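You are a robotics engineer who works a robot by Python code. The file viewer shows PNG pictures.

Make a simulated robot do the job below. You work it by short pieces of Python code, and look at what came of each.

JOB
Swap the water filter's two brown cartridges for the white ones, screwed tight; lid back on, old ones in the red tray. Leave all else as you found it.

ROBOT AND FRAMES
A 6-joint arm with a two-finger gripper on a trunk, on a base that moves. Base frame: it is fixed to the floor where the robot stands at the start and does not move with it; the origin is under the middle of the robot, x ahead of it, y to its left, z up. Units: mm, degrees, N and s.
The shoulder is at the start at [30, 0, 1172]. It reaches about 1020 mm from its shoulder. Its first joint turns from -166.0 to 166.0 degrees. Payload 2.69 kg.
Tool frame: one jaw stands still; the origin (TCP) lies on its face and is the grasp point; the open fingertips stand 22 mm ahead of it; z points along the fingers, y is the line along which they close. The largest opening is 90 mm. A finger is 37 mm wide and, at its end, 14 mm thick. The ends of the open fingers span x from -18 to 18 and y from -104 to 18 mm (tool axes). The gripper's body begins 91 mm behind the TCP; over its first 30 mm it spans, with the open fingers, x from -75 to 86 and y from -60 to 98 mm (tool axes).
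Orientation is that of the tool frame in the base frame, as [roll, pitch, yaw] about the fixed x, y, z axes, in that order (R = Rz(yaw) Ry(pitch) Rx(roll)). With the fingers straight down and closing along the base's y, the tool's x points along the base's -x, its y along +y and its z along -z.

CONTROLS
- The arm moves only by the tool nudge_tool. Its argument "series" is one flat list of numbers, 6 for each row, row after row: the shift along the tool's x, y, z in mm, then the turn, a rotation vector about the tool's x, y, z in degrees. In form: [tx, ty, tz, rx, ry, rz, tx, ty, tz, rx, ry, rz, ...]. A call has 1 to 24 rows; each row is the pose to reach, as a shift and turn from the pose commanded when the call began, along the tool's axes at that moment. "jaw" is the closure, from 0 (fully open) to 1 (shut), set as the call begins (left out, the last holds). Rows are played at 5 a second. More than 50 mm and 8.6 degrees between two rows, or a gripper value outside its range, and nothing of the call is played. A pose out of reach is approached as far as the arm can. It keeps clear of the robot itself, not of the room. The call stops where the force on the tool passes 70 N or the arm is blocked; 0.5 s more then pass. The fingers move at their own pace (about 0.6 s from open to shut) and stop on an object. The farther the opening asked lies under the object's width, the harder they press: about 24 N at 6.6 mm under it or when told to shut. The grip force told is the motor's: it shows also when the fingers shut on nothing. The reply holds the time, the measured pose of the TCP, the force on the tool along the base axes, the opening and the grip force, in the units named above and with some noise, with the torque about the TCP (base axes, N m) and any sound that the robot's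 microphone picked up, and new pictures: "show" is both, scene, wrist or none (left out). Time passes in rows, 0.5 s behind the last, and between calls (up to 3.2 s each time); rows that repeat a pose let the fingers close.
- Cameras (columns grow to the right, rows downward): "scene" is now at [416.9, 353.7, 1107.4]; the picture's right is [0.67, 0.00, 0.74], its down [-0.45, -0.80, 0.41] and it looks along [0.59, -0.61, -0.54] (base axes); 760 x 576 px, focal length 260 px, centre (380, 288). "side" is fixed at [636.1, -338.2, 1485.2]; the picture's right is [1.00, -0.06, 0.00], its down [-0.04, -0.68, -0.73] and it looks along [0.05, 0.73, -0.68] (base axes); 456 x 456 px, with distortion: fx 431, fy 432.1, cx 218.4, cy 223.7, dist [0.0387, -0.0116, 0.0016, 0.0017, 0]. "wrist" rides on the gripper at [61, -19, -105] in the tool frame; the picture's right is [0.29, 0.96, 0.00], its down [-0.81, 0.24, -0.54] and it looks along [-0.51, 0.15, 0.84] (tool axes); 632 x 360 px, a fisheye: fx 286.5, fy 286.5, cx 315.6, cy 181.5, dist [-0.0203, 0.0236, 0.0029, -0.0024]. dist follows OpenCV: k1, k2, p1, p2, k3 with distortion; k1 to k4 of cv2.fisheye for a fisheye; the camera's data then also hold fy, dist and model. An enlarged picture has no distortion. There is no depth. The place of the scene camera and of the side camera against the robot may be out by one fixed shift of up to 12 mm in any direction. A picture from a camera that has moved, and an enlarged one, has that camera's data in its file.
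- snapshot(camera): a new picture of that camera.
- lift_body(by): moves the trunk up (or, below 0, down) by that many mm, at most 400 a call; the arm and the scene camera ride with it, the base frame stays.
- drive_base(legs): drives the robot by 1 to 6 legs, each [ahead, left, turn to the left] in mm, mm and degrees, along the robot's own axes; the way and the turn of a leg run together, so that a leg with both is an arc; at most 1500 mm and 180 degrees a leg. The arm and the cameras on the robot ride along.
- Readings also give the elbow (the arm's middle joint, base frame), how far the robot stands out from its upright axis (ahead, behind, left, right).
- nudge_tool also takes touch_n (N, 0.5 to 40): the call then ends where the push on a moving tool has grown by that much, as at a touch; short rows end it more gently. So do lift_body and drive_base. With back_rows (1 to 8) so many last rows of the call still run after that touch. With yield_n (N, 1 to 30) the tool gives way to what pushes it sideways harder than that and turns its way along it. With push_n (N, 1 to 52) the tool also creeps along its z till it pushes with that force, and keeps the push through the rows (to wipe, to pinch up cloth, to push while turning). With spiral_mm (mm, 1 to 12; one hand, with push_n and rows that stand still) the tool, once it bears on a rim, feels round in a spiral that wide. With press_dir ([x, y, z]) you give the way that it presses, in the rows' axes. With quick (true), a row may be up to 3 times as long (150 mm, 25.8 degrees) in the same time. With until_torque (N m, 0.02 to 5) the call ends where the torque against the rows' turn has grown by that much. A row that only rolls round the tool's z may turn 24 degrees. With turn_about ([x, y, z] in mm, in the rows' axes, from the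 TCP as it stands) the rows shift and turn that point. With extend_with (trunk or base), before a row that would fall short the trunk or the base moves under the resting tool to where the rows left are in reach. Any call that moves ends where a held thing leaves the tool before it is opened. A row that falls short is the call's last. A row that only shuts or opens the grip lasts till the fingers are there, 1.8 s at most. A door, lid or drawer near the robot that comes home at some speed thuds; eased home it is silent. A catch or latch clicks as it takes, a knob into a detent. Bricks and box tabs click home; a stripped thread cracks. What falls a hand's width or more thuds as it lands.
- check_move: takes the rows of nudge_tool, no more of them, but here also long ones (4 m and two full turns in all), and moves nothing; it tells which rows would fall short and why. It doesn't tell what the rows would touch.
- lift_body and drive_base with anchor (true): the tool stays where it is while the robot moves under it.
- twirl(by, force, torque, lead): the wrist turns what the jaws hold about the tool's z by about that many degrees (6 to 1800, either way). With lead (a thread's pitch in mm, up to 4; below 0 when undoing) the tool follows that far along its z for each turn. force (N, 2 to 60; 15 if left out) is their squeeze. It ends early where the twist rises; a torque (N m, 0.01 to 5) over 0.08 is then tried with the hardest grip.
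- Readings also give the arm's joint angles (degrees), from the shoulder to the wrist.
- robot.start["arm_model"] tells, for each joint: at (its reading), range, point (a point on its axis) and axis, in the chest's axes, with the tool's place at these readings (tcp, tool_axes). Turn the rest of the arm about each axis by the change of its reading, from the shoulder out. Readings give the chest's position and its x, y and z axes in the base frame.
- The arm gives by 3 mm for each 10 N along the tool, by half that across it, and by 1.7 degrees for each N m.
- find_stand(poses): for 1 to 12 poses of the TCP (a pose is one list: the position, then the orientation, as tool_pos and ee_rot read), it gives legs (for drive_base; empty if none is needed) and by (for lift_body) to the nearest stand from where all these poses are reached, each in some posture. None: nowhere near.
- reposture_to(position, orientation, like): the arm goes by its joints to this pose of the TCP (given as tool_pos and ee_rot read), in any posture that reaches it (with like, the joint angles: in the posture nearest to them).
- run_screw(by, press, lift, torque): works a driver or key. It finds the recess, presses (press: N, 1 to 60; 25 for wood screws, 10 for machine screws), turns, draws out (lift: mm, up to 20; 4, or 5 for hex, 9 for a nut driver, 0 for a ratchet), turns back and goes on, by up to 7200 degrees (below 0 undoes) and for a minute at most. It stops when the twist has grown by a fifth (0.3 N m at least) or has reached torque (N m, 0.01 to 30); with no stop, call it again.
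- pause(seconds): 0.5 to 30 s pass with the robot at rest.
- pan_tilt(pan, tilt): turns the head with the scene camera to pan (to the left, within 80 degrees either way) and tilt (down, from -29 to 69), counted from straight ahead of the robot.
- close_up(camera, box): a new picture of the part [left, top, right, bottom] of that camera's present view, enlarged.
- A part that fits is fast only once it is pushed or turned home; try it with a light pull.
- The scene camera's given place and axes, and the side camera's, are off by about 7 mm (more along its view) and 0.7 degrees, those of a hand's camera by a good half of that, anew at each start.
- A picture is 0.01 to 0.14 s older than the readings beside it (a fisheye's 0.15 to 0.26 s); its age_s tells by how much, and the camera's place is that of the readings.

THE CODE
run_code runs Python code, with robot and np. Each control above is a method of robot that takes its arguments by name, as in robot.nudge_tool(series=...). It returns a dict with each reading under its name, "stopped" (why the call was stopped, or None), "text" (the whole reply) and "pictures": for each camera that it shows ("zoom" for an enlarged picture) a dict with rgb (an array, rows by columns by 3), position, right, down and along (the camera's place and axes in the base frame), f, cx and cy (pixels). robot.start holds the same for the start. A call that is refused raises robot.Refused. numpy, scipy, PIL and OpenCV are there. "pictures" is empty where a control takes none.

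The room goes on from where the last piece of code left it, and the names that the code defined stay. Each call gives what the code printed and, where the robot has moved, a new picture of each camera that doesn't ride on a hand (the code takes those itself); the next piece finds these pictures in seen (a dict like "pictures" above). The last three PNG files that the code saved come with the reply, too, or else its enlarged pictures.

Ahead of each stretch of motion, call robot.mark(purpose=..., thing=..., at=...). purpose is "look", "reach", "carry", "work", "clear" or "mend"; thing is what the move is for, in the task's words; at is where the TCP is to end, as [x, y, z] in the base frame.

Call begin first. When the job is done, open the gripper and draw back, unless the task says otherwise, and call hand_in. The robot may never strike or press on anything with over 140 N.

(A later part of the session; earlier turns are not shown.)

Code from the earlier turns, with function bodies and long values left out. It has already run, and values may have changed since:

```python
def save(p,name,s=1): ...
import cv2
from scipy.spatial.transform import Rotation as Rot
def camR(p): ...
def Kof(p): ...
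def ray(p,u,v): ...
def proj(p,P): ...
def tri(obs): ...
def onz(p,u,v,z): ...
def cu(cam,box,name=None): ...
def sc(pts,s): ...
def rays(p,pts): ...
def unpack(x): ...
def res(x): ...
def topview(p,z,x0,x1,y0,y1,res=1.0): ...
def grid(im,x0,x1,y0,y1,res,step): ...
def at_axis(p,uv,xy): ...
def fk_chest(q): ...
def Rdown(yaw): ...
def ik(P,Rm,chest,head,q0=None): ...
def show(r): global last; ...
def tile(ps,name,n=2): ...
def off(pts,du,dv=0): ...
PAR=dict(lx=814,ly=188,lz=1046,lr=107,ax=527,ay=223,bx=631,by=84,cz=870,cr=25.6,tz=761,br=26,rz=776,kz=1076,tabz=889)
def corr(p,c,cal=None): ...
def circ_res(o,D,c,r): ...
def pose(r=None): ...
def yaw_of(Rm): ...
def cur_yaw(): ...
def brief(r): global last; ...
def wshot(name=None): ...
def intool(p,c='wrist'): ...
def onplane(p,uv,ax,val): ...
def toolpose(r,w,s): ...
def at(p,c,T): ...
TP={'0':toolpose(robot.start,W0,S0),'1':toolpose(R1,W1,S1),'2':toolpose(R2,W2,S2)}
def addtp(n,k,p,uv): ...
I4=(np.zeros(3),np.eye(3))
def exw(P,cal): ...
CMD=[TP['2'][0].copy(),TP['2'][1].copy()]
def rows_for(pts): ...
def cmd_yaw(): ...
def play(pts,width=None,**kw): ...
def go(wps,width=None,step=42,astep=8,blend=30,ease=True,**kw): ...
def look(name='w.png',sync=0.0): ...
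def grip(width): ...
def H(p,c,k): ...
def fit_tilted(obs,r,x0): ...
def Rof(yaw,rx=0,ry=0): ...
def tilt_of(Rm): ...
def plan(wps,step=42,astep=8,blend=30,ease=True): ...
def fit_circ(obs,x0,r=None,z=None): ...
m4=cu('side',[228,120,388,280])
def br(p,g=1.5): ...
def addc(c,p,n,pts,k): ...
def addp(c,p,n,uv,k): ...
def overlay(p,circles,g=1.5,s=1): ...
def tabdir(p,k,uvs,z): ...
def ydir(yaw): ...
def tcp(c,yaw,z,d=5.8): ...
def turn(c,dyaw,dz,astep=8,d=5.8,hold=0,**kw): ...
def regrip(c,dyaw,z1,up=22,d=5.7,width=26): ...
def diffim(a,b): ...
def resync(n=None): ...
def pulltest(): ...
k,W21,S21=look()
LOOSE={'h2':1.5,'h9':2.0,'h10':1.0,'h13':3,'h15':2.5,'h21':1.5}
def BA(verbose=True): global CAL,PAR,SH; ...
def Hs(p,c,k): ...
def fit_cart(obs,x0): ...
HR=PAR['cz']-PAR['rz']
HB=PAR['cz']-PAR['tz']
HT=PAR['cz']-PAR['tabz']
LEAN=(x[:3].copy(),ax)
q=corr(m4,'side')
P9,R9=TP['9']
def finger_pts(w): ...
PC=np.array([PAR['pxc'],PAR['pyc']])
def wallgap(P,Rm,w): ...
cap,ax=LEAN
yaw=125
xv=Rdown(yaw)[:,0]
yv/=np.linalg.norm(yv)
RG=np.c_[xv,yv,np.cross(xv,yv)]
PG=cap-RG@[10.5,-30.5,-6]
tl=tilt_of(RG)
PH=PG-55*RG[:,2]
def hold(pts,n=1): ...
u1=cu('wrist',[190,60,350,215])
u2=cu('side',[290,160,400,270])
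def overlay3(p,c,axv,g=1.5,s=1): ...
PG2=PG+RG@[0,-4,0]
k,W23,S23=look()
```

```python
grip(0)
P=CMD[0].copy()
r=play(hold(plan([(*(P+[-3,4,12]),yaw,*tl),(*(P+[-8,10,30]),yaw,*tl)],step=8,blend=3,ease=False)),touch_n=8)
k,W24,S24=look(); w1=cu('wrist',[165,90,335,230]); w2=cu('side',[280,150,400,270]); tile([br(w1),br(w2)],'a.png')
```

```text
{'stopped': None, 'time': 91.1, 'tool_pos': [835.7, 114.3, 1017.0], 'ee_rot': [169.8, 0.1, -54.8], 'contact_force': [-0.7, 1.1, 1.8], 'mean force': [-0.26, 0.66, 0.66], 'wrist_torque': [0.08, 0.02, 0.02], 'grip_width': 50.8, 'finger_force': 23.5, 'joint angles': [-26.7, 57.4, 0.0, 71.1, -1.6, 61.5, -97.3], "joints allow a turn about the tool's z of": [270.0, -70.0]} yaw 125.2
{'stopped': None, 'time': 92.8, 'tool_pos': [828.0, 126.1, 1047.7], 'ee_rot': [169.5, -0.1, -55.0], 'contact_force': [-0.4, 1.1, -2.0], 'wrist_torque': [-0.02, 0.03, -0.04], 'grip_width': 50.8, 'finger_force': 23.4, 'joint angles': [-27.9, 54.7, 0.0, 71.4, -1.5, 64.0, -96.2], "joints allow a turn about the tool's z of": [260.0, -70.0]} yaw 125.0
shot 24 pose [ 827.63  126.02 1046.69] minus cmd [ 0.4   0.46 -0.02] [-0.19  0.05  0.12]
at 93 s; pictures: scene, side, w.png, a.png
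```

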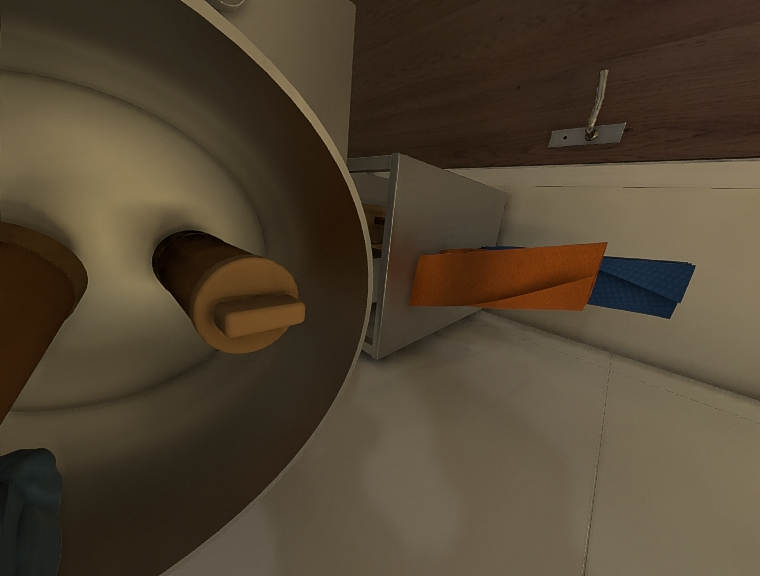

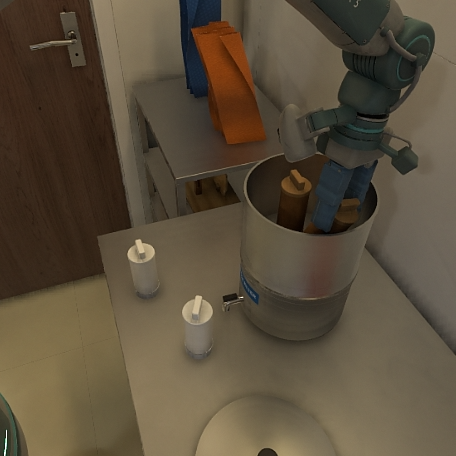

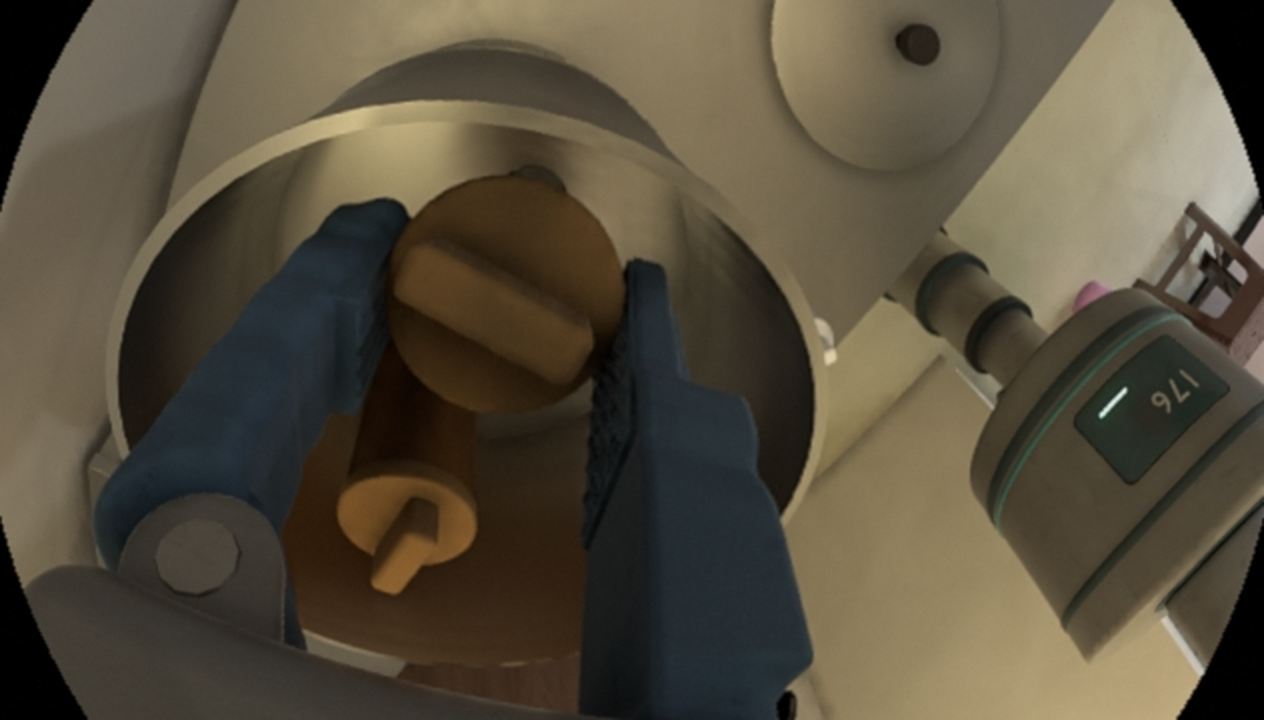

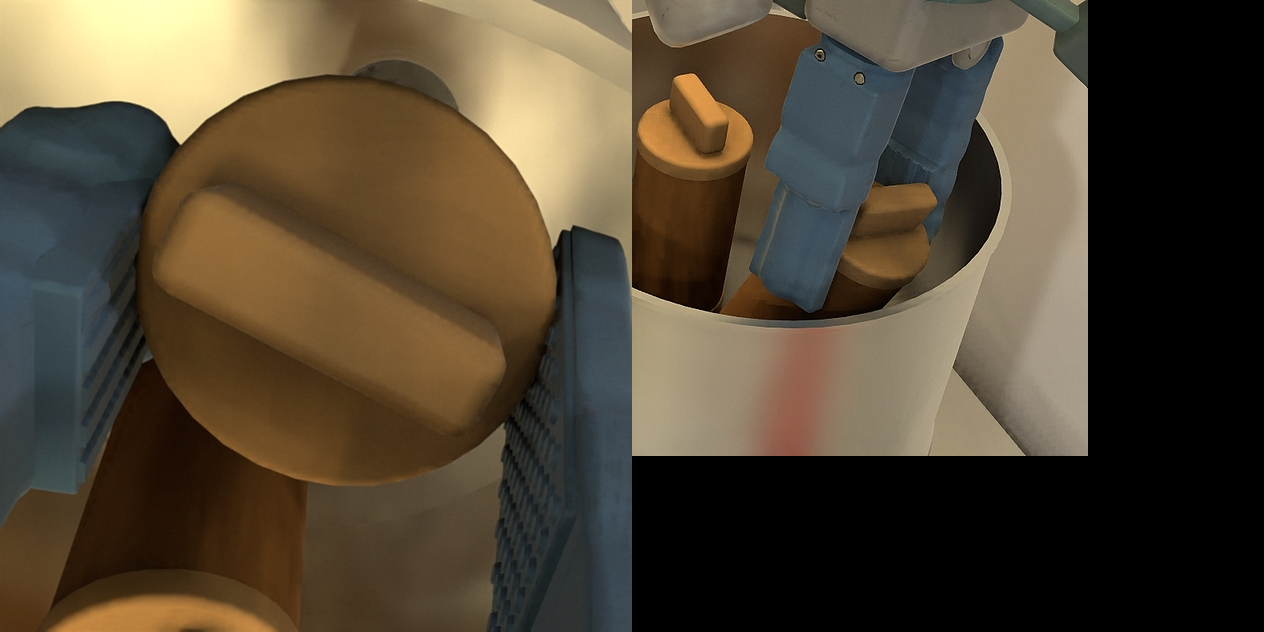

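```python
w3=cu('scene',[0,205,110,430]); save(br(w3,2),'a.png')
qw=H(w1,'wrist',I4)
capw1=[(335,75),(260,90),(195,130),(152,187),(137,260),(155,360),(200,425),(270,472),(345,487),(430,473),(495,432),(557,280),(540,205),(490,137),(415,90)]
print(fit_cart([(qw,0,26,capw1),(qw,-HT,0,[(326,314)])],[10,-26,-6,0,-18]))
q=H(w3,'scene',I4); c_t=RG.T@(cap-PG2); a_t=RG.T@ax; print(c_t,a_t)
save(overlay3(q,c_t,a_t,2),'a.png')
```

```text
(array([  8.93, -25.6 ,  -3.44,  -0.98, -19.55]), 0.12)
[ 10.5 -26.5  -6. ] [ 0.32  0.   -0.95]
at 93 s; pictures: a.png
```

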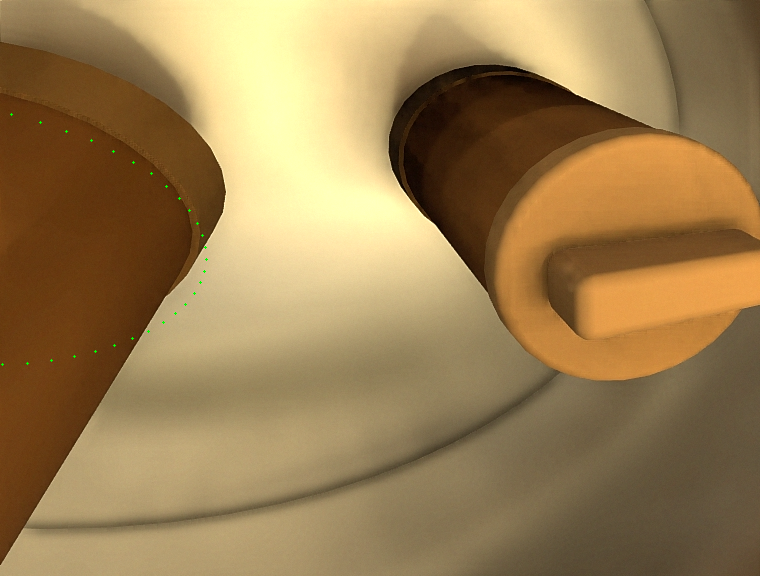

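```python
x,e_=fit_cart([(qw,0,26,capw1),(qw,-HT,0,[(326,314)]),(q,-HR,26,[(10,91),(80,110),(140,143),(185,190),(199,232),(188,270)]),(q,-HB,26,[(10,43),(90,63),(160,101),(208,147),(226,190)])],[10,-26,-6,0,-18])
c_t=x[:3]; a_t=-Rot.from_rotvec(np.radians([x[3],x[4],0])).as_matrix()[:,2]; print(x,e_,a_t)
def upright(yaw,a_t):
    a=Rdown(yaw)@a_t; v=np.cross(a,[0,0,1]); s=np.linalg.norm(v); return np.degrees(v/(s+1e-12)*np.arcsin(s))[:2]
def wp_for(bottom,yaw,c_t,a_t):
    t=upright(yaw,a_t); Rm=Rof(yaw,*t); return (*(np.array(bottom)+[0,0,HB]-Rm@c_t),yaw,*t)
print('bottom now',CMD[0]+CMD[1]@(c_t-HB*a_t))
wps=[wp_for((835,145,1000),125,c_t,a_t),wp_for((838,140,1095),125,c_t,a_t),wp_for((880,-20,1095),125,c_t,a_t),wp_for((972,-362,900),125,c_t,a_t),wp_for((972,-362,782),125,c_t,a_t)]
print(np.array(wps))
print(robot.check_move(series=rows_for([(w[:3],Rof(*w[3:])) for w in wps]))['text'])
robot.mark(purpose='carry',thing='brown cartridge',at=list(wp_for((972,-362,761),125,c_t,a_t)[:3]))
play(plan(wps,blend=45))
k,W25,S25=look()
```

```text
[  8.99 -25.59  -3.64  -1.57 -18.46] 0.21 [ 0.32 -0.03 -0.95]
bottom now [815.66 149.25 943.03]
[[ 809.99  136.36 1103.65  125.    -14.22  -11.88]
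 [ 812.99  131.36 1198.65  125.    -14.22  -11.88]
 [ 854.99  -28.64 1198.65  125.    -14.22  -11.88]
 [ 946.99 -370.64 1003.65  125.    -14.22  -11.88]
 [ 946.99 -370.64  885.65  125.    -14.22  -11.88]]
every row is in reach
{'stopped': None, 'time': 98.4, 'tool_pos': [947.6, -371.0, 887.0], 'ee_rot': [-178.5, -18.2, -55.3], 'contact_force': [-0.3, 0.4, -3.3], 'wrist_torque': [0.0, 0.04, 0.02], 'grip_width': 50.8, 'finger_force': 24.0, 'joint angles': [12.8, 68.0, 0.0, 74.2, -26.8, 25.4, -114.3], "joints allow a turn about the tool's z of": [280.0, -60.0]} yaw 124.7
shot 25 pose [ 947.44 -371.55  886.39] minus cmd [ 0.45 -0.91  0.74] [ 0.06  0.19 -0.04]
at 98 s; pictures: scene, side, w.png
```

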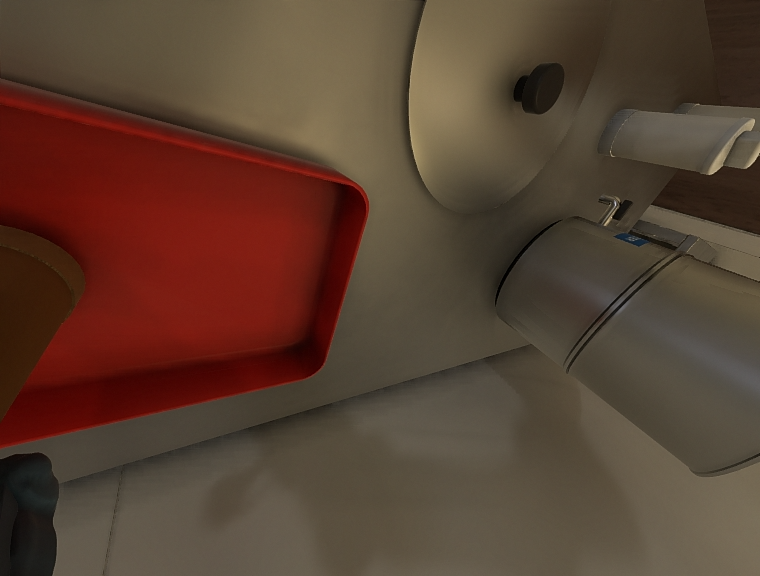

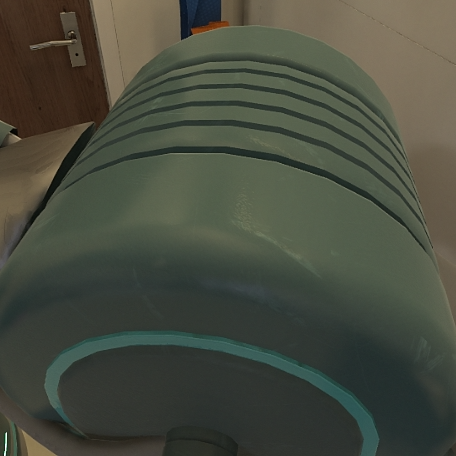

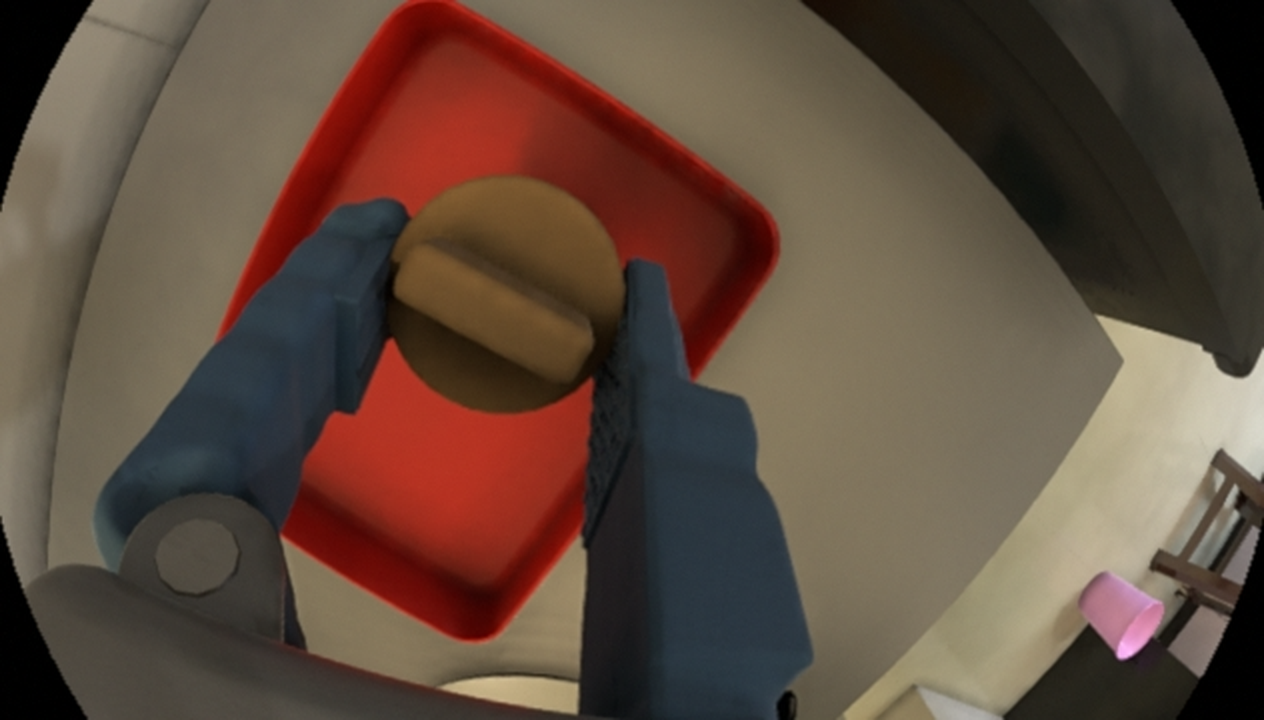

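```python
def touchdown(dz,touch=3,step=4):
    P,Rm=CMD[0].copy(),CMD[1].copy(); n=int(np.ceil(dz/step))
    r=play([(P-[0,0,dz*i/n],Rm) for i in range(1,n+1)],touch_n=touch)
    if r['stopped'] and "row's line" in r['stopped']:
        T=resync(); CMD[:]=[np.r_[P[:2],T[0][2]],Rm]
    return r
CMD[0]=CMD[0]+[.3,-.5,.4]
r=touchdown(30)
print('bottom',CMD[0]+CMD[1]@(c_t-HB*a_t))
k,W26,S26=look()
```

```text
{'stopped': "stopped in row 7: the force on the tool changed by as much as was asked; the commanded pose now lies on the row's line, as far along as the tool got", 'time': 100.3, 'tool_pos': [948.5, -370.7, 867.4], 'ee_rot': [-178.5, -18.1, -55.3], 'contact_force': [-0.6, 0.7, -1.6], 'wrist_torque': [-0.03, 0.1, -0.01], 'grip_width': 50.8, 'finger_force': 23.9, 'joint angles': [12.7, 70.3, 0.0, 72.6, -27.4, 24.9, -113.7], "joints allow a turn about the tool's z of": [280.0, -60.0], 'stopped in row 7': "the force on the tool changed by as much as was asked; the commanded pose now lies on the row's line, as far along as the tool got"} yaw 124.7
bottom [ 972.3  -362.5   763.74]
shot 26 pose [ 947.89 -370.96  867.39] minus cmd [0.59 0.19 0.  ] [ 0.13  0.24 -0.07]
at 100 s; pictures: scene, side, w.png
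```

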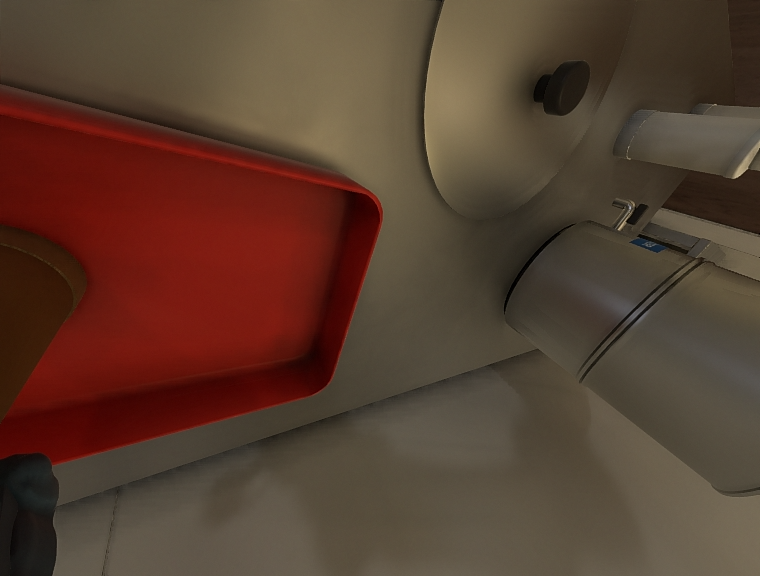

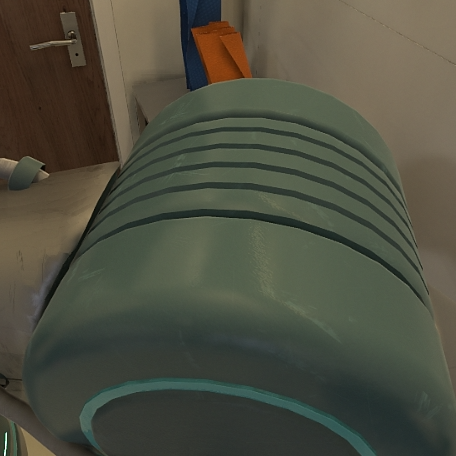

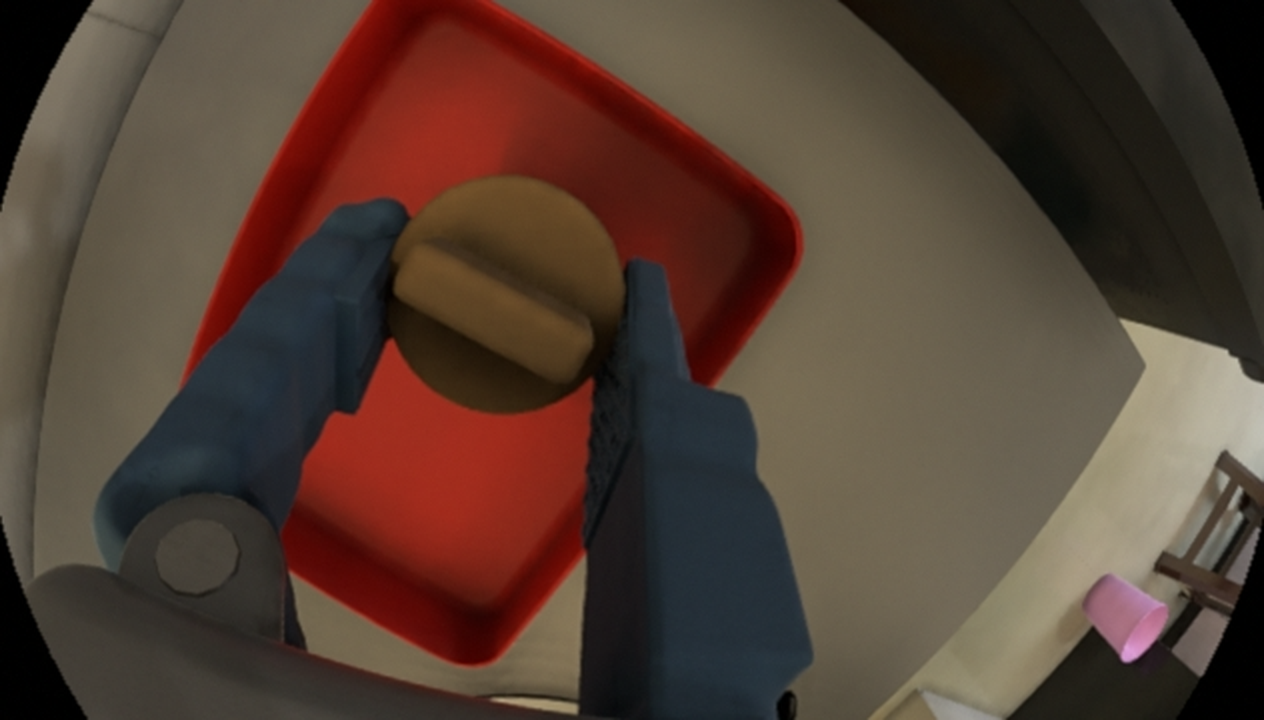

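```python
Bc=np.array([PAR['bx'],PAR['by']]); Ac=np.array([PAR['ax'],PAR['ay']])
P,Rm=CMD[0].copy(),CMD[1].copy(); t_=tilt_of(Rm)
wps=[(*(P+Rm@[0,5,0]+[0,0,4]),125,*t_),(*(P+Rm@[0,6,0]+[0,0,62]),125,*t_),(*(P+[-25,15,105]),125,*(t_*.8)),(640,-10,985,118,0,0),(*tcp(Bc,118,930,31),0,0)]
print(robot.check_move(series=rows_for([(w[:3],Rof(*w[3:])) for w in wps]+[(tcp(Bc,118,868,26)[:3],Rdown(118))]))['text'])
robot.mark(purpose='clear',thing='brown cartridge',at=list(wps[2][:3]))
play([(P-[0,0,.6],Rm)],width=66)
pts=[(P+Rm@[0,3,0]+[0,0,1],Rm),(P+Rm@[0,5,0]+[0,0,8],Rm)]+plan(wps,blend=35)[1:]
robot.mark(purpose='reach',thing='white cartridge',at=list(tcp(Bc,118,870,26)[:3]))
play(hold(pts))
k,W27,S27=look(sync=.6); x1=cu('wrist',[205,35,335,165]); save(br(x1,1.2),'a.png')
```

```text
every row is in reach
{'stopped': None, 'time': 101.1, 'tool_pos': [946.6, -370.8, 866.5], 'ee_rot': [-178.4, -18.7, -55.4], 'contact_force': [-0.2, -0.7, 0.5], 'wrist_torque': [0.01, -0.01, 0.05], 'grip_width': 65.9, 'finger_force': 0.2, 'joint angles': [12.6, 70.3, 0.0, 72.9, -28.7, 24.5, -112.3], "joints allow a turn about the tool's z of": [280.0, -60.0]} yaw 124.6
{'stopped': None, 'time': 106.0, 'tool_pos': [600.4, 71.0, 930.9], 'ee_rot': [179.7, 0.1, -62.2], 'contact_force': [-1.1, 0.2, -1.3], 'wrist_torque': [0.0, 0.02, 0.02], 'grip_width': 65.9, 'finger_force': 0.1, 'joint angles': [-35.2, 44.5, 0.0, 125.3, -0.3, 10.3, -82.2], "joints allow a turn about the tool's z of": [250.0, -90.0]} yaw 117.8
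shot 27 pose [600.4   71.07 930.77] minus cmd [-1.32  0.36  0.77] [-0.21  0.21 -0.08]
at 106 s; pictures: scene, side, w.png, a.png
```

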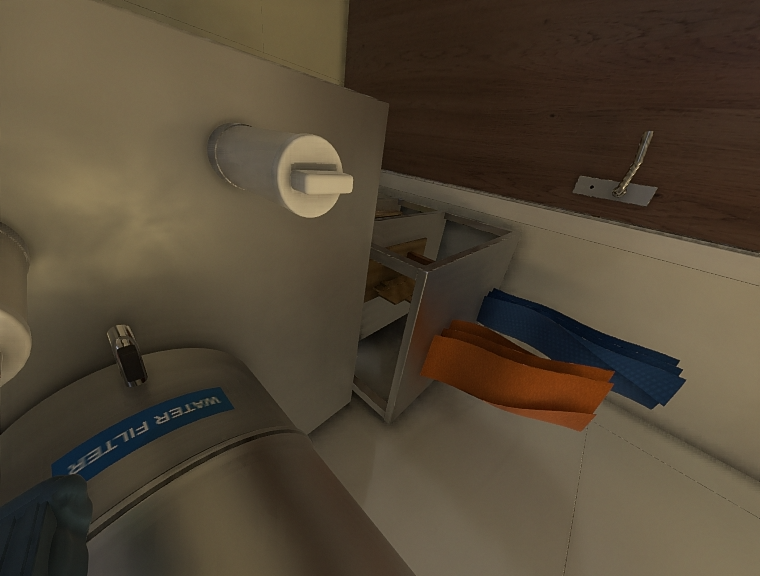

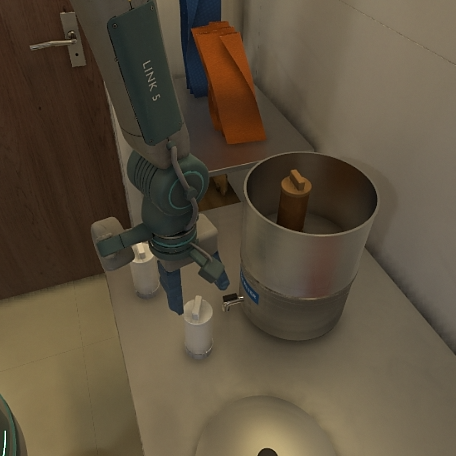

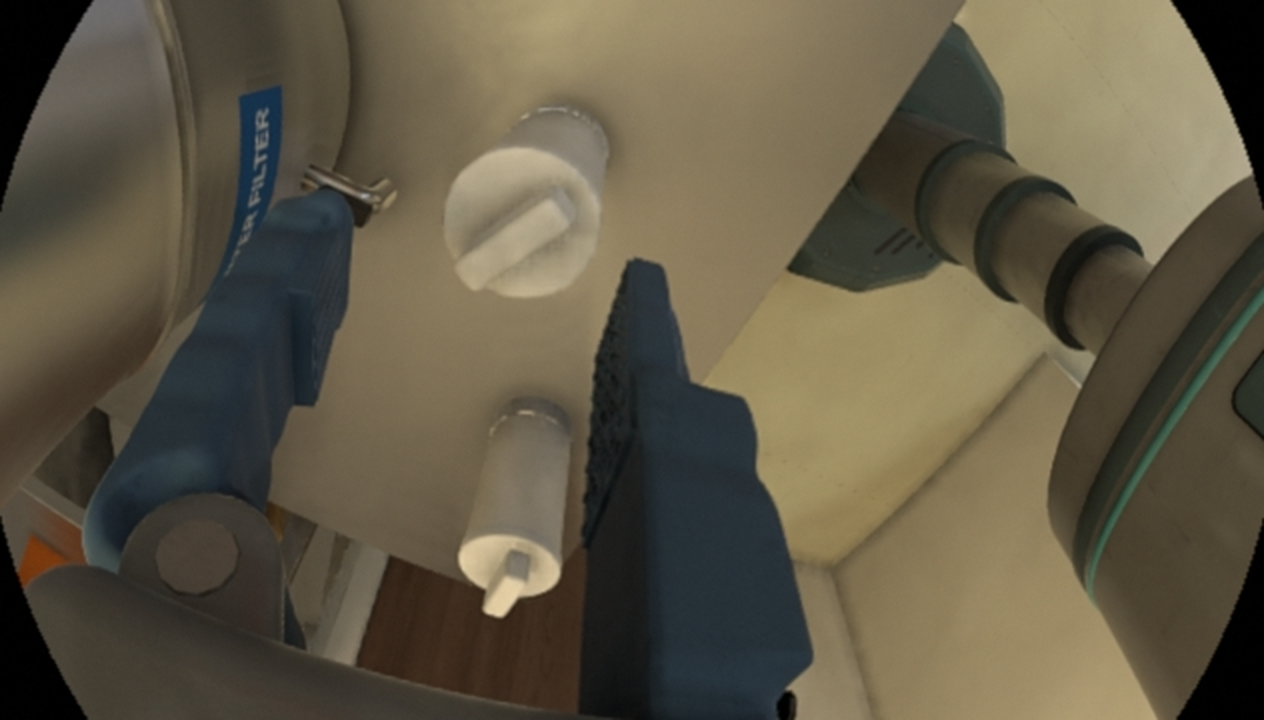

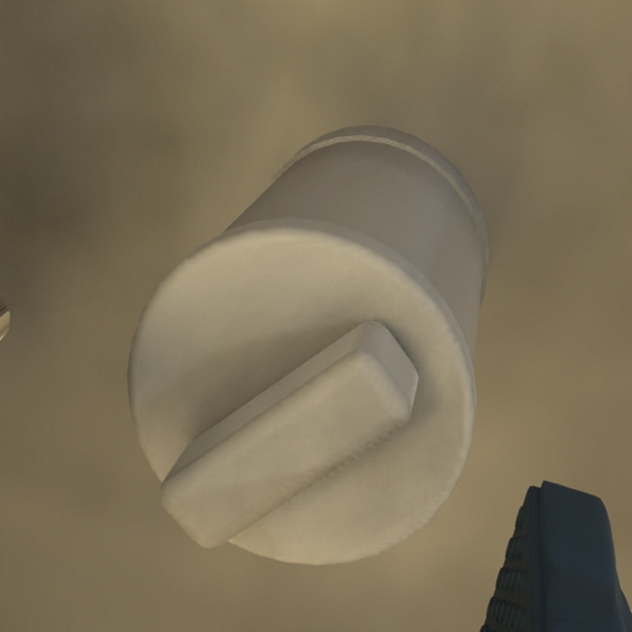

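```python
x2=cu('wrist',[210,190,310,315]); x3=cu('scene',[195,105,365,235]); x4=cu('side',[228,120,388,280])
capx=[(290,229),(215,241),(163,285),(133,350),(130,410),(153,472),(255,552),(320,565),(390,548),(445,500),(472,430),(465,360),(425,295),(360,246)]
addc('wrist',x1,'capB',capx,'27'); addp('wrist',x1,'tabB',(287,447),'27'); addc('wrist',x1,'botB',[(310,143),(360,126),(410,136),(450,165),(480,215)],'27')
c,e_=fit_circ([(H(x1,'wrist','27'),capx)],[629,85,868,26],r=26,z=PAR['cz']); print(c,e_,Bc)
Bg=(c[:2]+Bc)/2
assert np.linalg.norm(c[:2]-Bc)<3
play(hold(plan([tcp(Bg,118,895,31),tcp(Bg,118,875,30),tcp(Bg,118,871,26.2)],step=20,blend=5)),width=62)
k,W28,S28=look(); x5=cu('wrist',[180,60,340,220]); tile([br(x2,1.2),br(x5,1.2)],'a.png'); save(x3,'b.png')
```

```text
[627.68  84.88 868.43  26.  ] 0.31 [629.09  85.27]
{'stopped': None, 'time': 107.4, 'tool_pos': [605.1, 74.0, 870.6], 'ee_rot': [-180.0, -0.1, -62.1], 'contact_force': [0.7, 0.1, 0.2], 'wrist_torque': [-0.03, -0.01, 0.01], 'grip_width': 61.8, 'finger_force': 0.1, 'joint angles': [-35.1, 53.6, 0.0, 121.5, -1.5, 4.8, -81.1], "joints allow a turn about the tool's z of": [260.0, -90.0]} yaw 117.9
shot 28 pose [605.37  73.28 870.38] minus cmd [ 0.12  0.5  -0.62] [-0.15 -0.07 -0.05]
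at 107 s; pictures: scene, side, w.png, a.png, b.png
```

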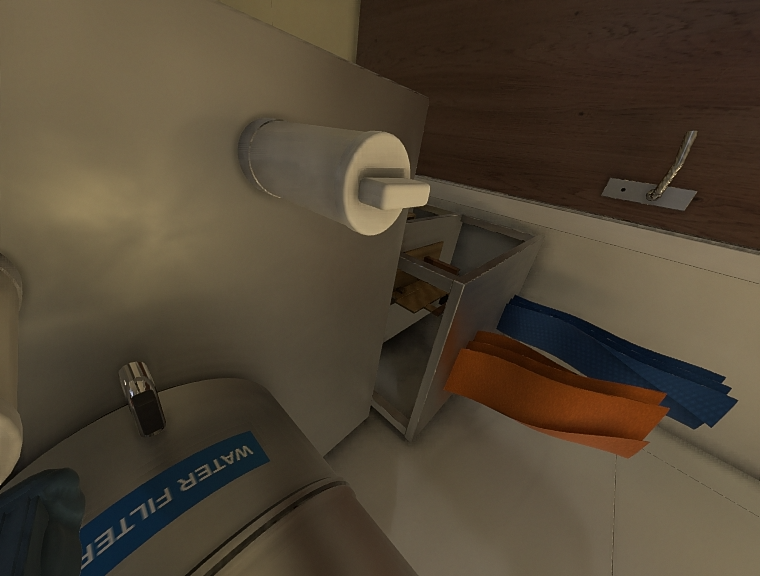

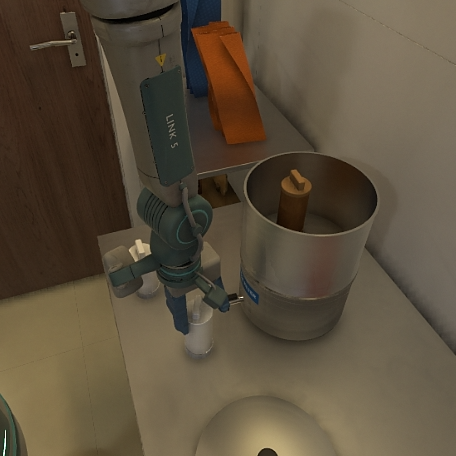

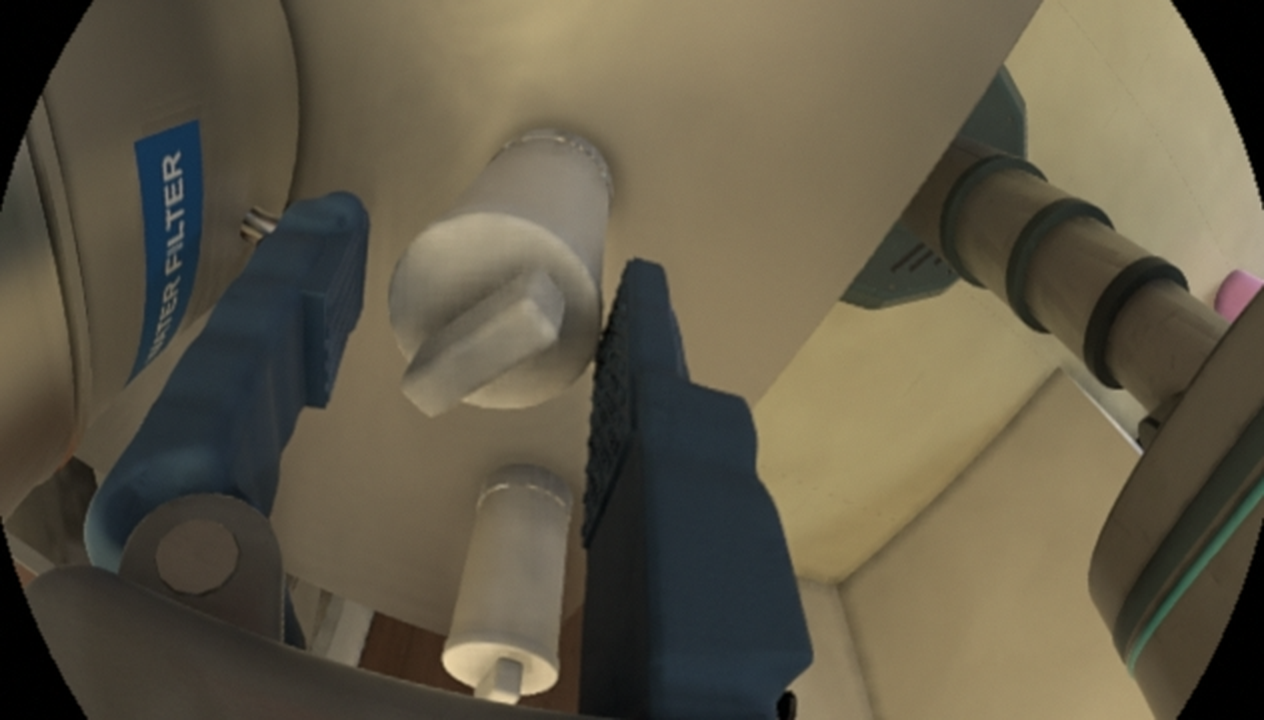

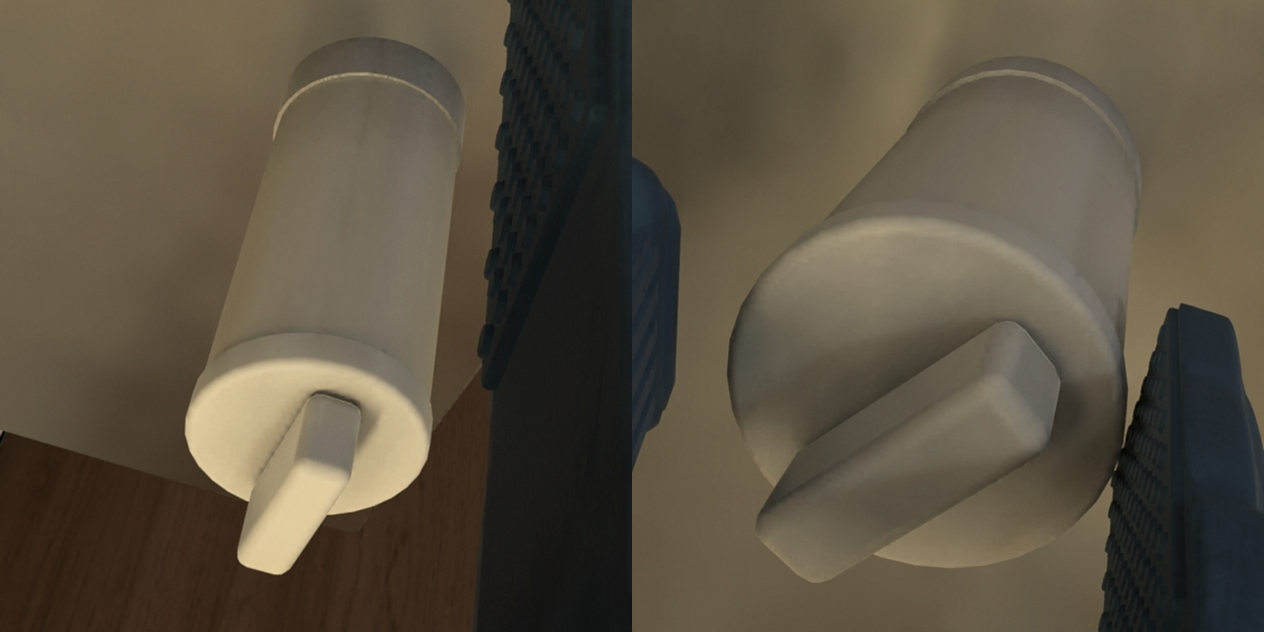

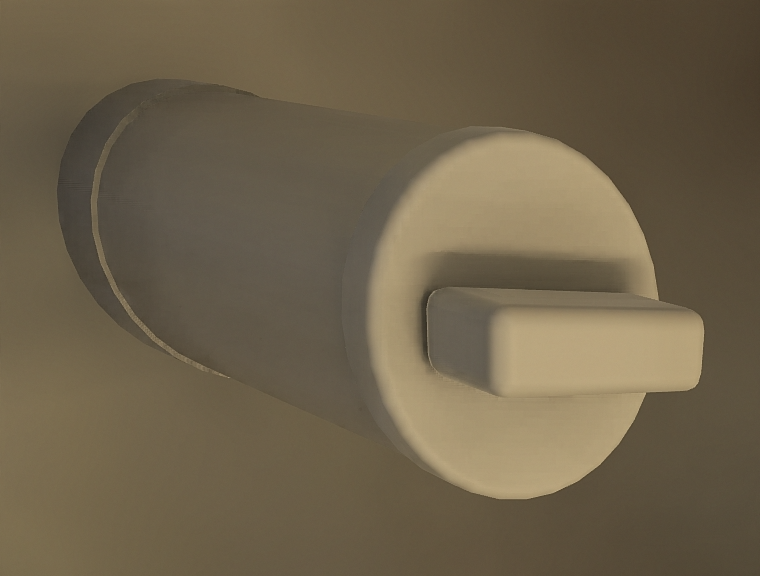

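```python
addc('wrist',x2,'capA',[(295,358),(235,369),(197,398),(186,435),(202,472),(235,496),(350,512),(395,495),(423,465),(428,425),(400,392),(350,367)],'27'); addp('wrist',x2,'tabA',(292,519),'27')
addc('wrist',x2,'botA',[(297,68),(325,45),(368,37),(410,46),(445,70),(461,97)],'27')
addc('scene',x3,'capA',[(500,132),(440,157),(393,215),(368,300),(378,385),(410,446),(460,487),(515,499),(575,482),(625,433),(656,285),(635,215),(595,165),(550,138)],'27'); addp('scene',x3,'tabA',(600,351),'27')
addc('scene',x3,'botA',[(165,79),(115,92),(75,130),(57,190),(70,255),(105,310)],'27')
capx5=off([(915,217),(830,229),(765,273),(731,345),(733,415),(765,477),(900,562),(960,568),(1030,552),(1090,508),(1119,440),(1115,355),(1070,285),(1000,237)],632)
addc('wrist',x5,'capB',capx5,'28'); addp('wrist',x5,'tabB',(905-632,486),'28'); addc('wrist',x5,'botB',off([(960,76),(1010,57),(1060,64),(1105,96),(1135,145)],632),'28')
LOOSE['h28']=.8
BA(); HR=PAR['cz']-PAR['rz']; HB=PAR['cz']-PAR['tz']; HT=PAR['cz']-PAR['tabz']
PC=np.array([PAR['pxc'],PAR['pyc']]); C2=np.array([PAR['x2c'],PAR['y2c']]); C1=2*PC-C2; print(C1)
r=grip(0)
assert 49<r['grip_width']<53
robot.mark(purpose='carry',thing='white cartridge',at=list(tcp(C1,195,1028,25.6)[:3]))
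play(hold(plan([tcp(Bg,118,1060,26),tcp(Bg+[20,5],150,1205,26),tcp(C1+[-40,-10],186,1200,26),tcp(C1,195,1175,25.6)],blend=50),2))
k,W29,S29=look(sync=.6); y1_=cu('wrist',[180,45,340,215]); y2_=cu('side',[255,95,405,245]); y3_=cu('wrist',[260,25,340,95]); tile([br(y1_,1.2),br(y3_,1.2)],'a.png'); save(br(y2_),'b.png',2)
```

```text
h0 lid 0.56; side0 capA 0.56; h1 capA 0.5; h1 lid 0.56; h2 lid 0.59; h2 lid 0.71; h9 cap1 0.5; side0 cap1 0.88; side0 cap2 0.55; side0 rim 0.85; h15 cap1b 0.53; side0 cap2b 0.5; h21 rimc 0.59; h27 botA 0.63; h27 capA 0.54; h27 botA 0.91; h0 tabA 0.98; h9 tab1 1.06; h27 tabB 1.42; 
{'scene': array([-6.09,  4.75, -5.33,  0.59,  0.26, -0.39]), 'side': array([ 2.34,  8.86, -0.7 , -0.37, -0.2 , -0.35]), 'wrist': array([ 4.6 , -1.43, -6.53, -0.12,  0.68, -0.18])}
lx 813.2, ly 190.6, lz 1045.3, lr 107.7, ax 523.0, ay 225.3, bx 628.5, by 84.8, cz 868.3, cr 26.0, tz 757.5, br 26.1, rz 773.0, kz 1076.6, tabz 886.8, kr 15.6, pw 14.8, pz0 -44.4, pz1 21.8, py 0.6, sw 14.9, sy -60.3, sz -99.6, x1 825.7, y1 145.6, x2 800.0, y2 233.8, z1 1017.2, ri 102.7, zi 1043.9, px 812.8, pyy 189.8, x2b 800.7, y2b 231.9, x1b 826.9, y1b 143.8, z1b 1017.9, x2c 805.5, y2c 230.1, pxc 816.7, pyc 185.5
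{'h0': array([-0.2 ,  0.54,  0.03, -0.07, -0.01, -0.24]), 'h1': array([ 0.17,  0.36, -0.3 ,  0.03,  0.01,  0.1 ]), 'h10': array([-0.98, -0.56,  0.22, -0.03,  0.04, -0.02]), 'h13': array([ 2.84,  0.53,  1.39,  0.26, -0.15, -0.15]), 'h15': array([-0.92,  0.47,  1.68, -0.02, -0.13,  0.04]), 'h2': array([-0.55,  0.27, -1.19,  0.11,  0.18, -0.01]), 'h21': array([-0.45, -1.49, -3.74, -0.19,  0.11, -0.  ]), 'h27': array([ 0.9 ,  0.13,  0.29, -0.02,  0.01,  0.09]), 'h28': array([-0.66, -1.97,  1.79, -0.06,  0.04,  0.02]), 'h9': array([-0.75, -2.29, -0.42, -0.08,  0.  ,  0.09])}
[827.94 140.89]
{'stopped': None, 'time': 108.6, 'tool_pos': [606.6, 73.2, 869.8], 'ee_rot': [179.9, -0.2, -62.1], 'contact_force': [-0.5, -0.7, 1.9], 'mean force': [-0.58, -0.2, 0.79], 'wrist_torque': [0.01, -0.06, -0.03], 'grip_width': 50.5, 'finger_force': 23.9, 'joint angles': [-35.1, 53.6, 0.0, 121.2, -1.9, 5.1, -80.7], "joints allow a turn about the tool's z of": [260.0, -90.0]} yaw 117.9
{'stopped': None, 'time': 112.5, 'tool_pos': [835.2, 116.1, 1173.0], 'ee_rot': [-179.9, 0.0, 15.2], 'contact_force': [0.5, 1.2, -2.1], 'mean force': [0.24, 0.45, -2.25], 'wrist_torque': [-0.03, -0.01, 0.01], 'grip_width': 50.5, 'finger_force': 23.9, 'joint angles': [-26.3, 39.9, 0.0, 78.4, 0.0, 61.5, -168.7], "joints allow a turn about the tool's z of": [340.0, 0.0]} yaw 195.2
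shot 29 pose [ 835.2   116.02 1173.15] minus cmd [ 0.64 -0.15 -1.85] [ 0.1  -0.04  0.21]
at 113 s; pictures: scene, side, w.png, a.png, b.png
```

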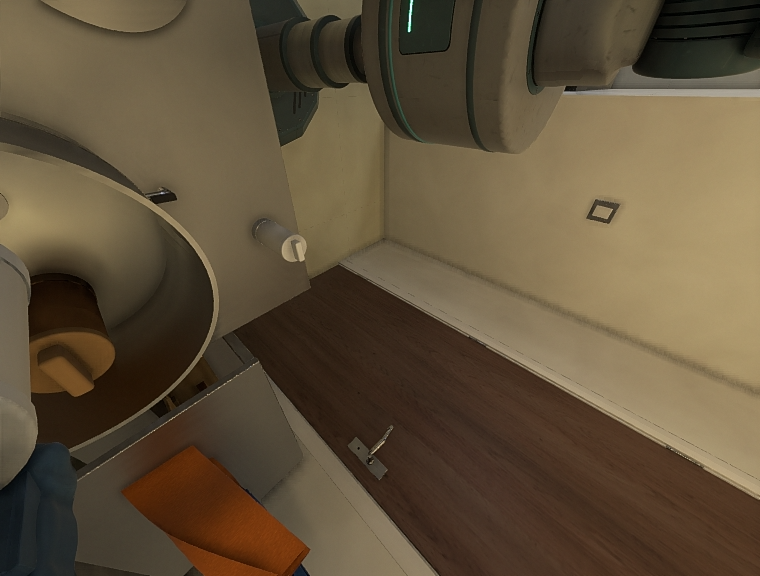

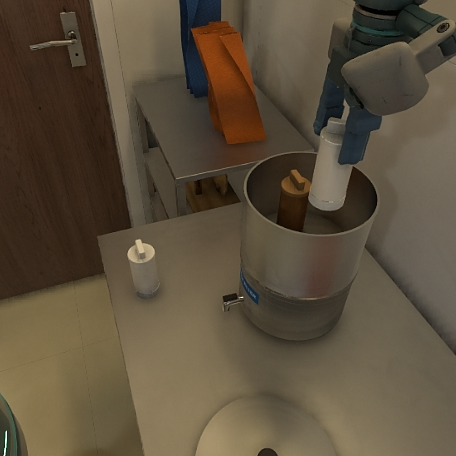

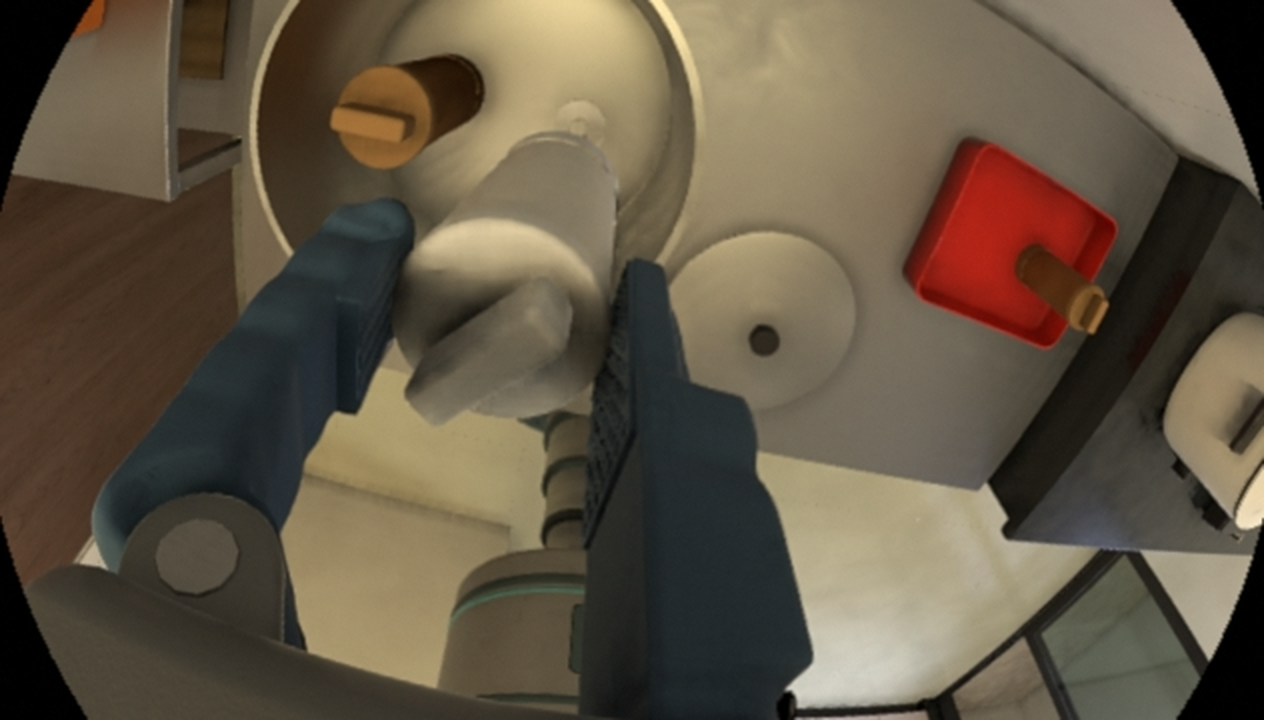

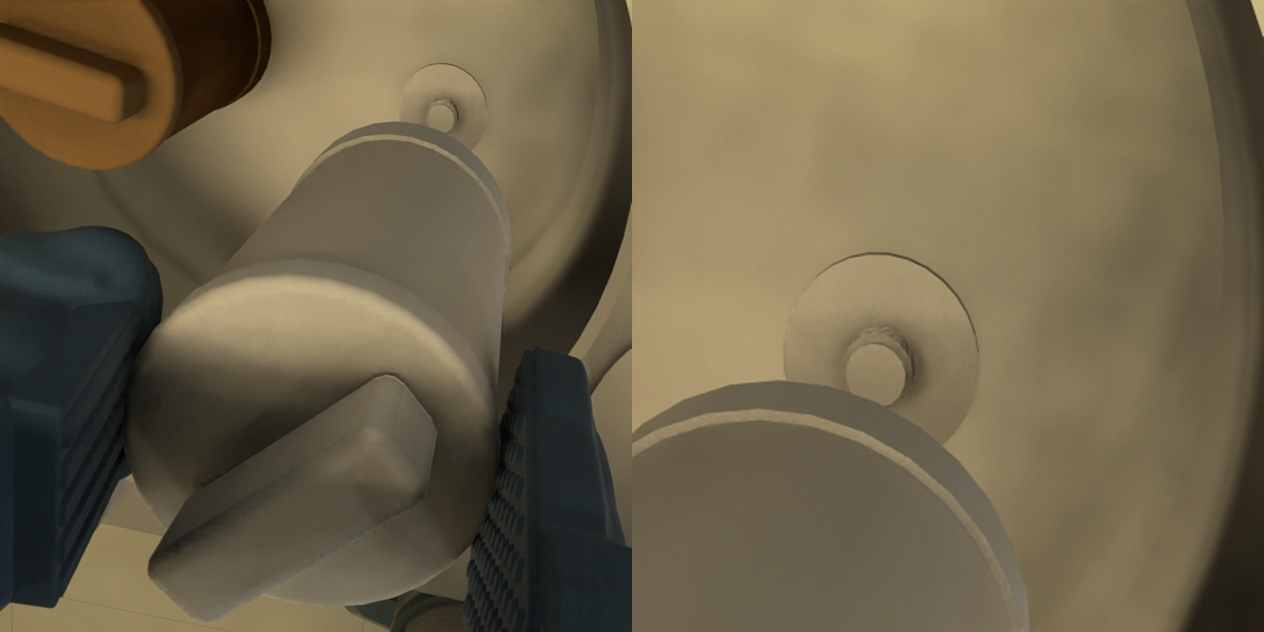

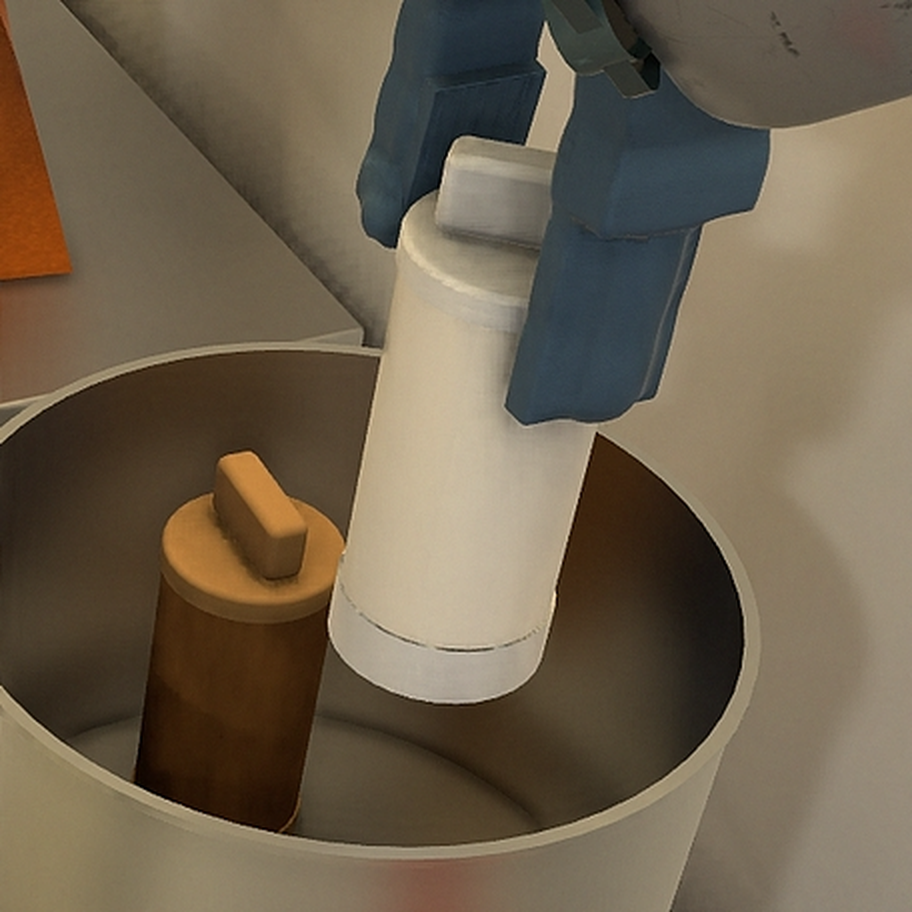

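```python
z4=cu('scene',[0,160,20,260]); z5=cu('scene',[0,225,60,520]); z6=cu('wrist',[155,15,255,95]); z7=cu('scene',[0,255,150,415]); z8=cu('wrist',[268,38,314,84])
tile([br(z4,1.2),br(z5,1.2)],'a.png'); tile([br(z6,1.4),br(z8,1.3)],'b.png'); save(br(z7,1.6),'c.png')
```

```text
at 113 s; pictures: a.png, b.png, c.png
```

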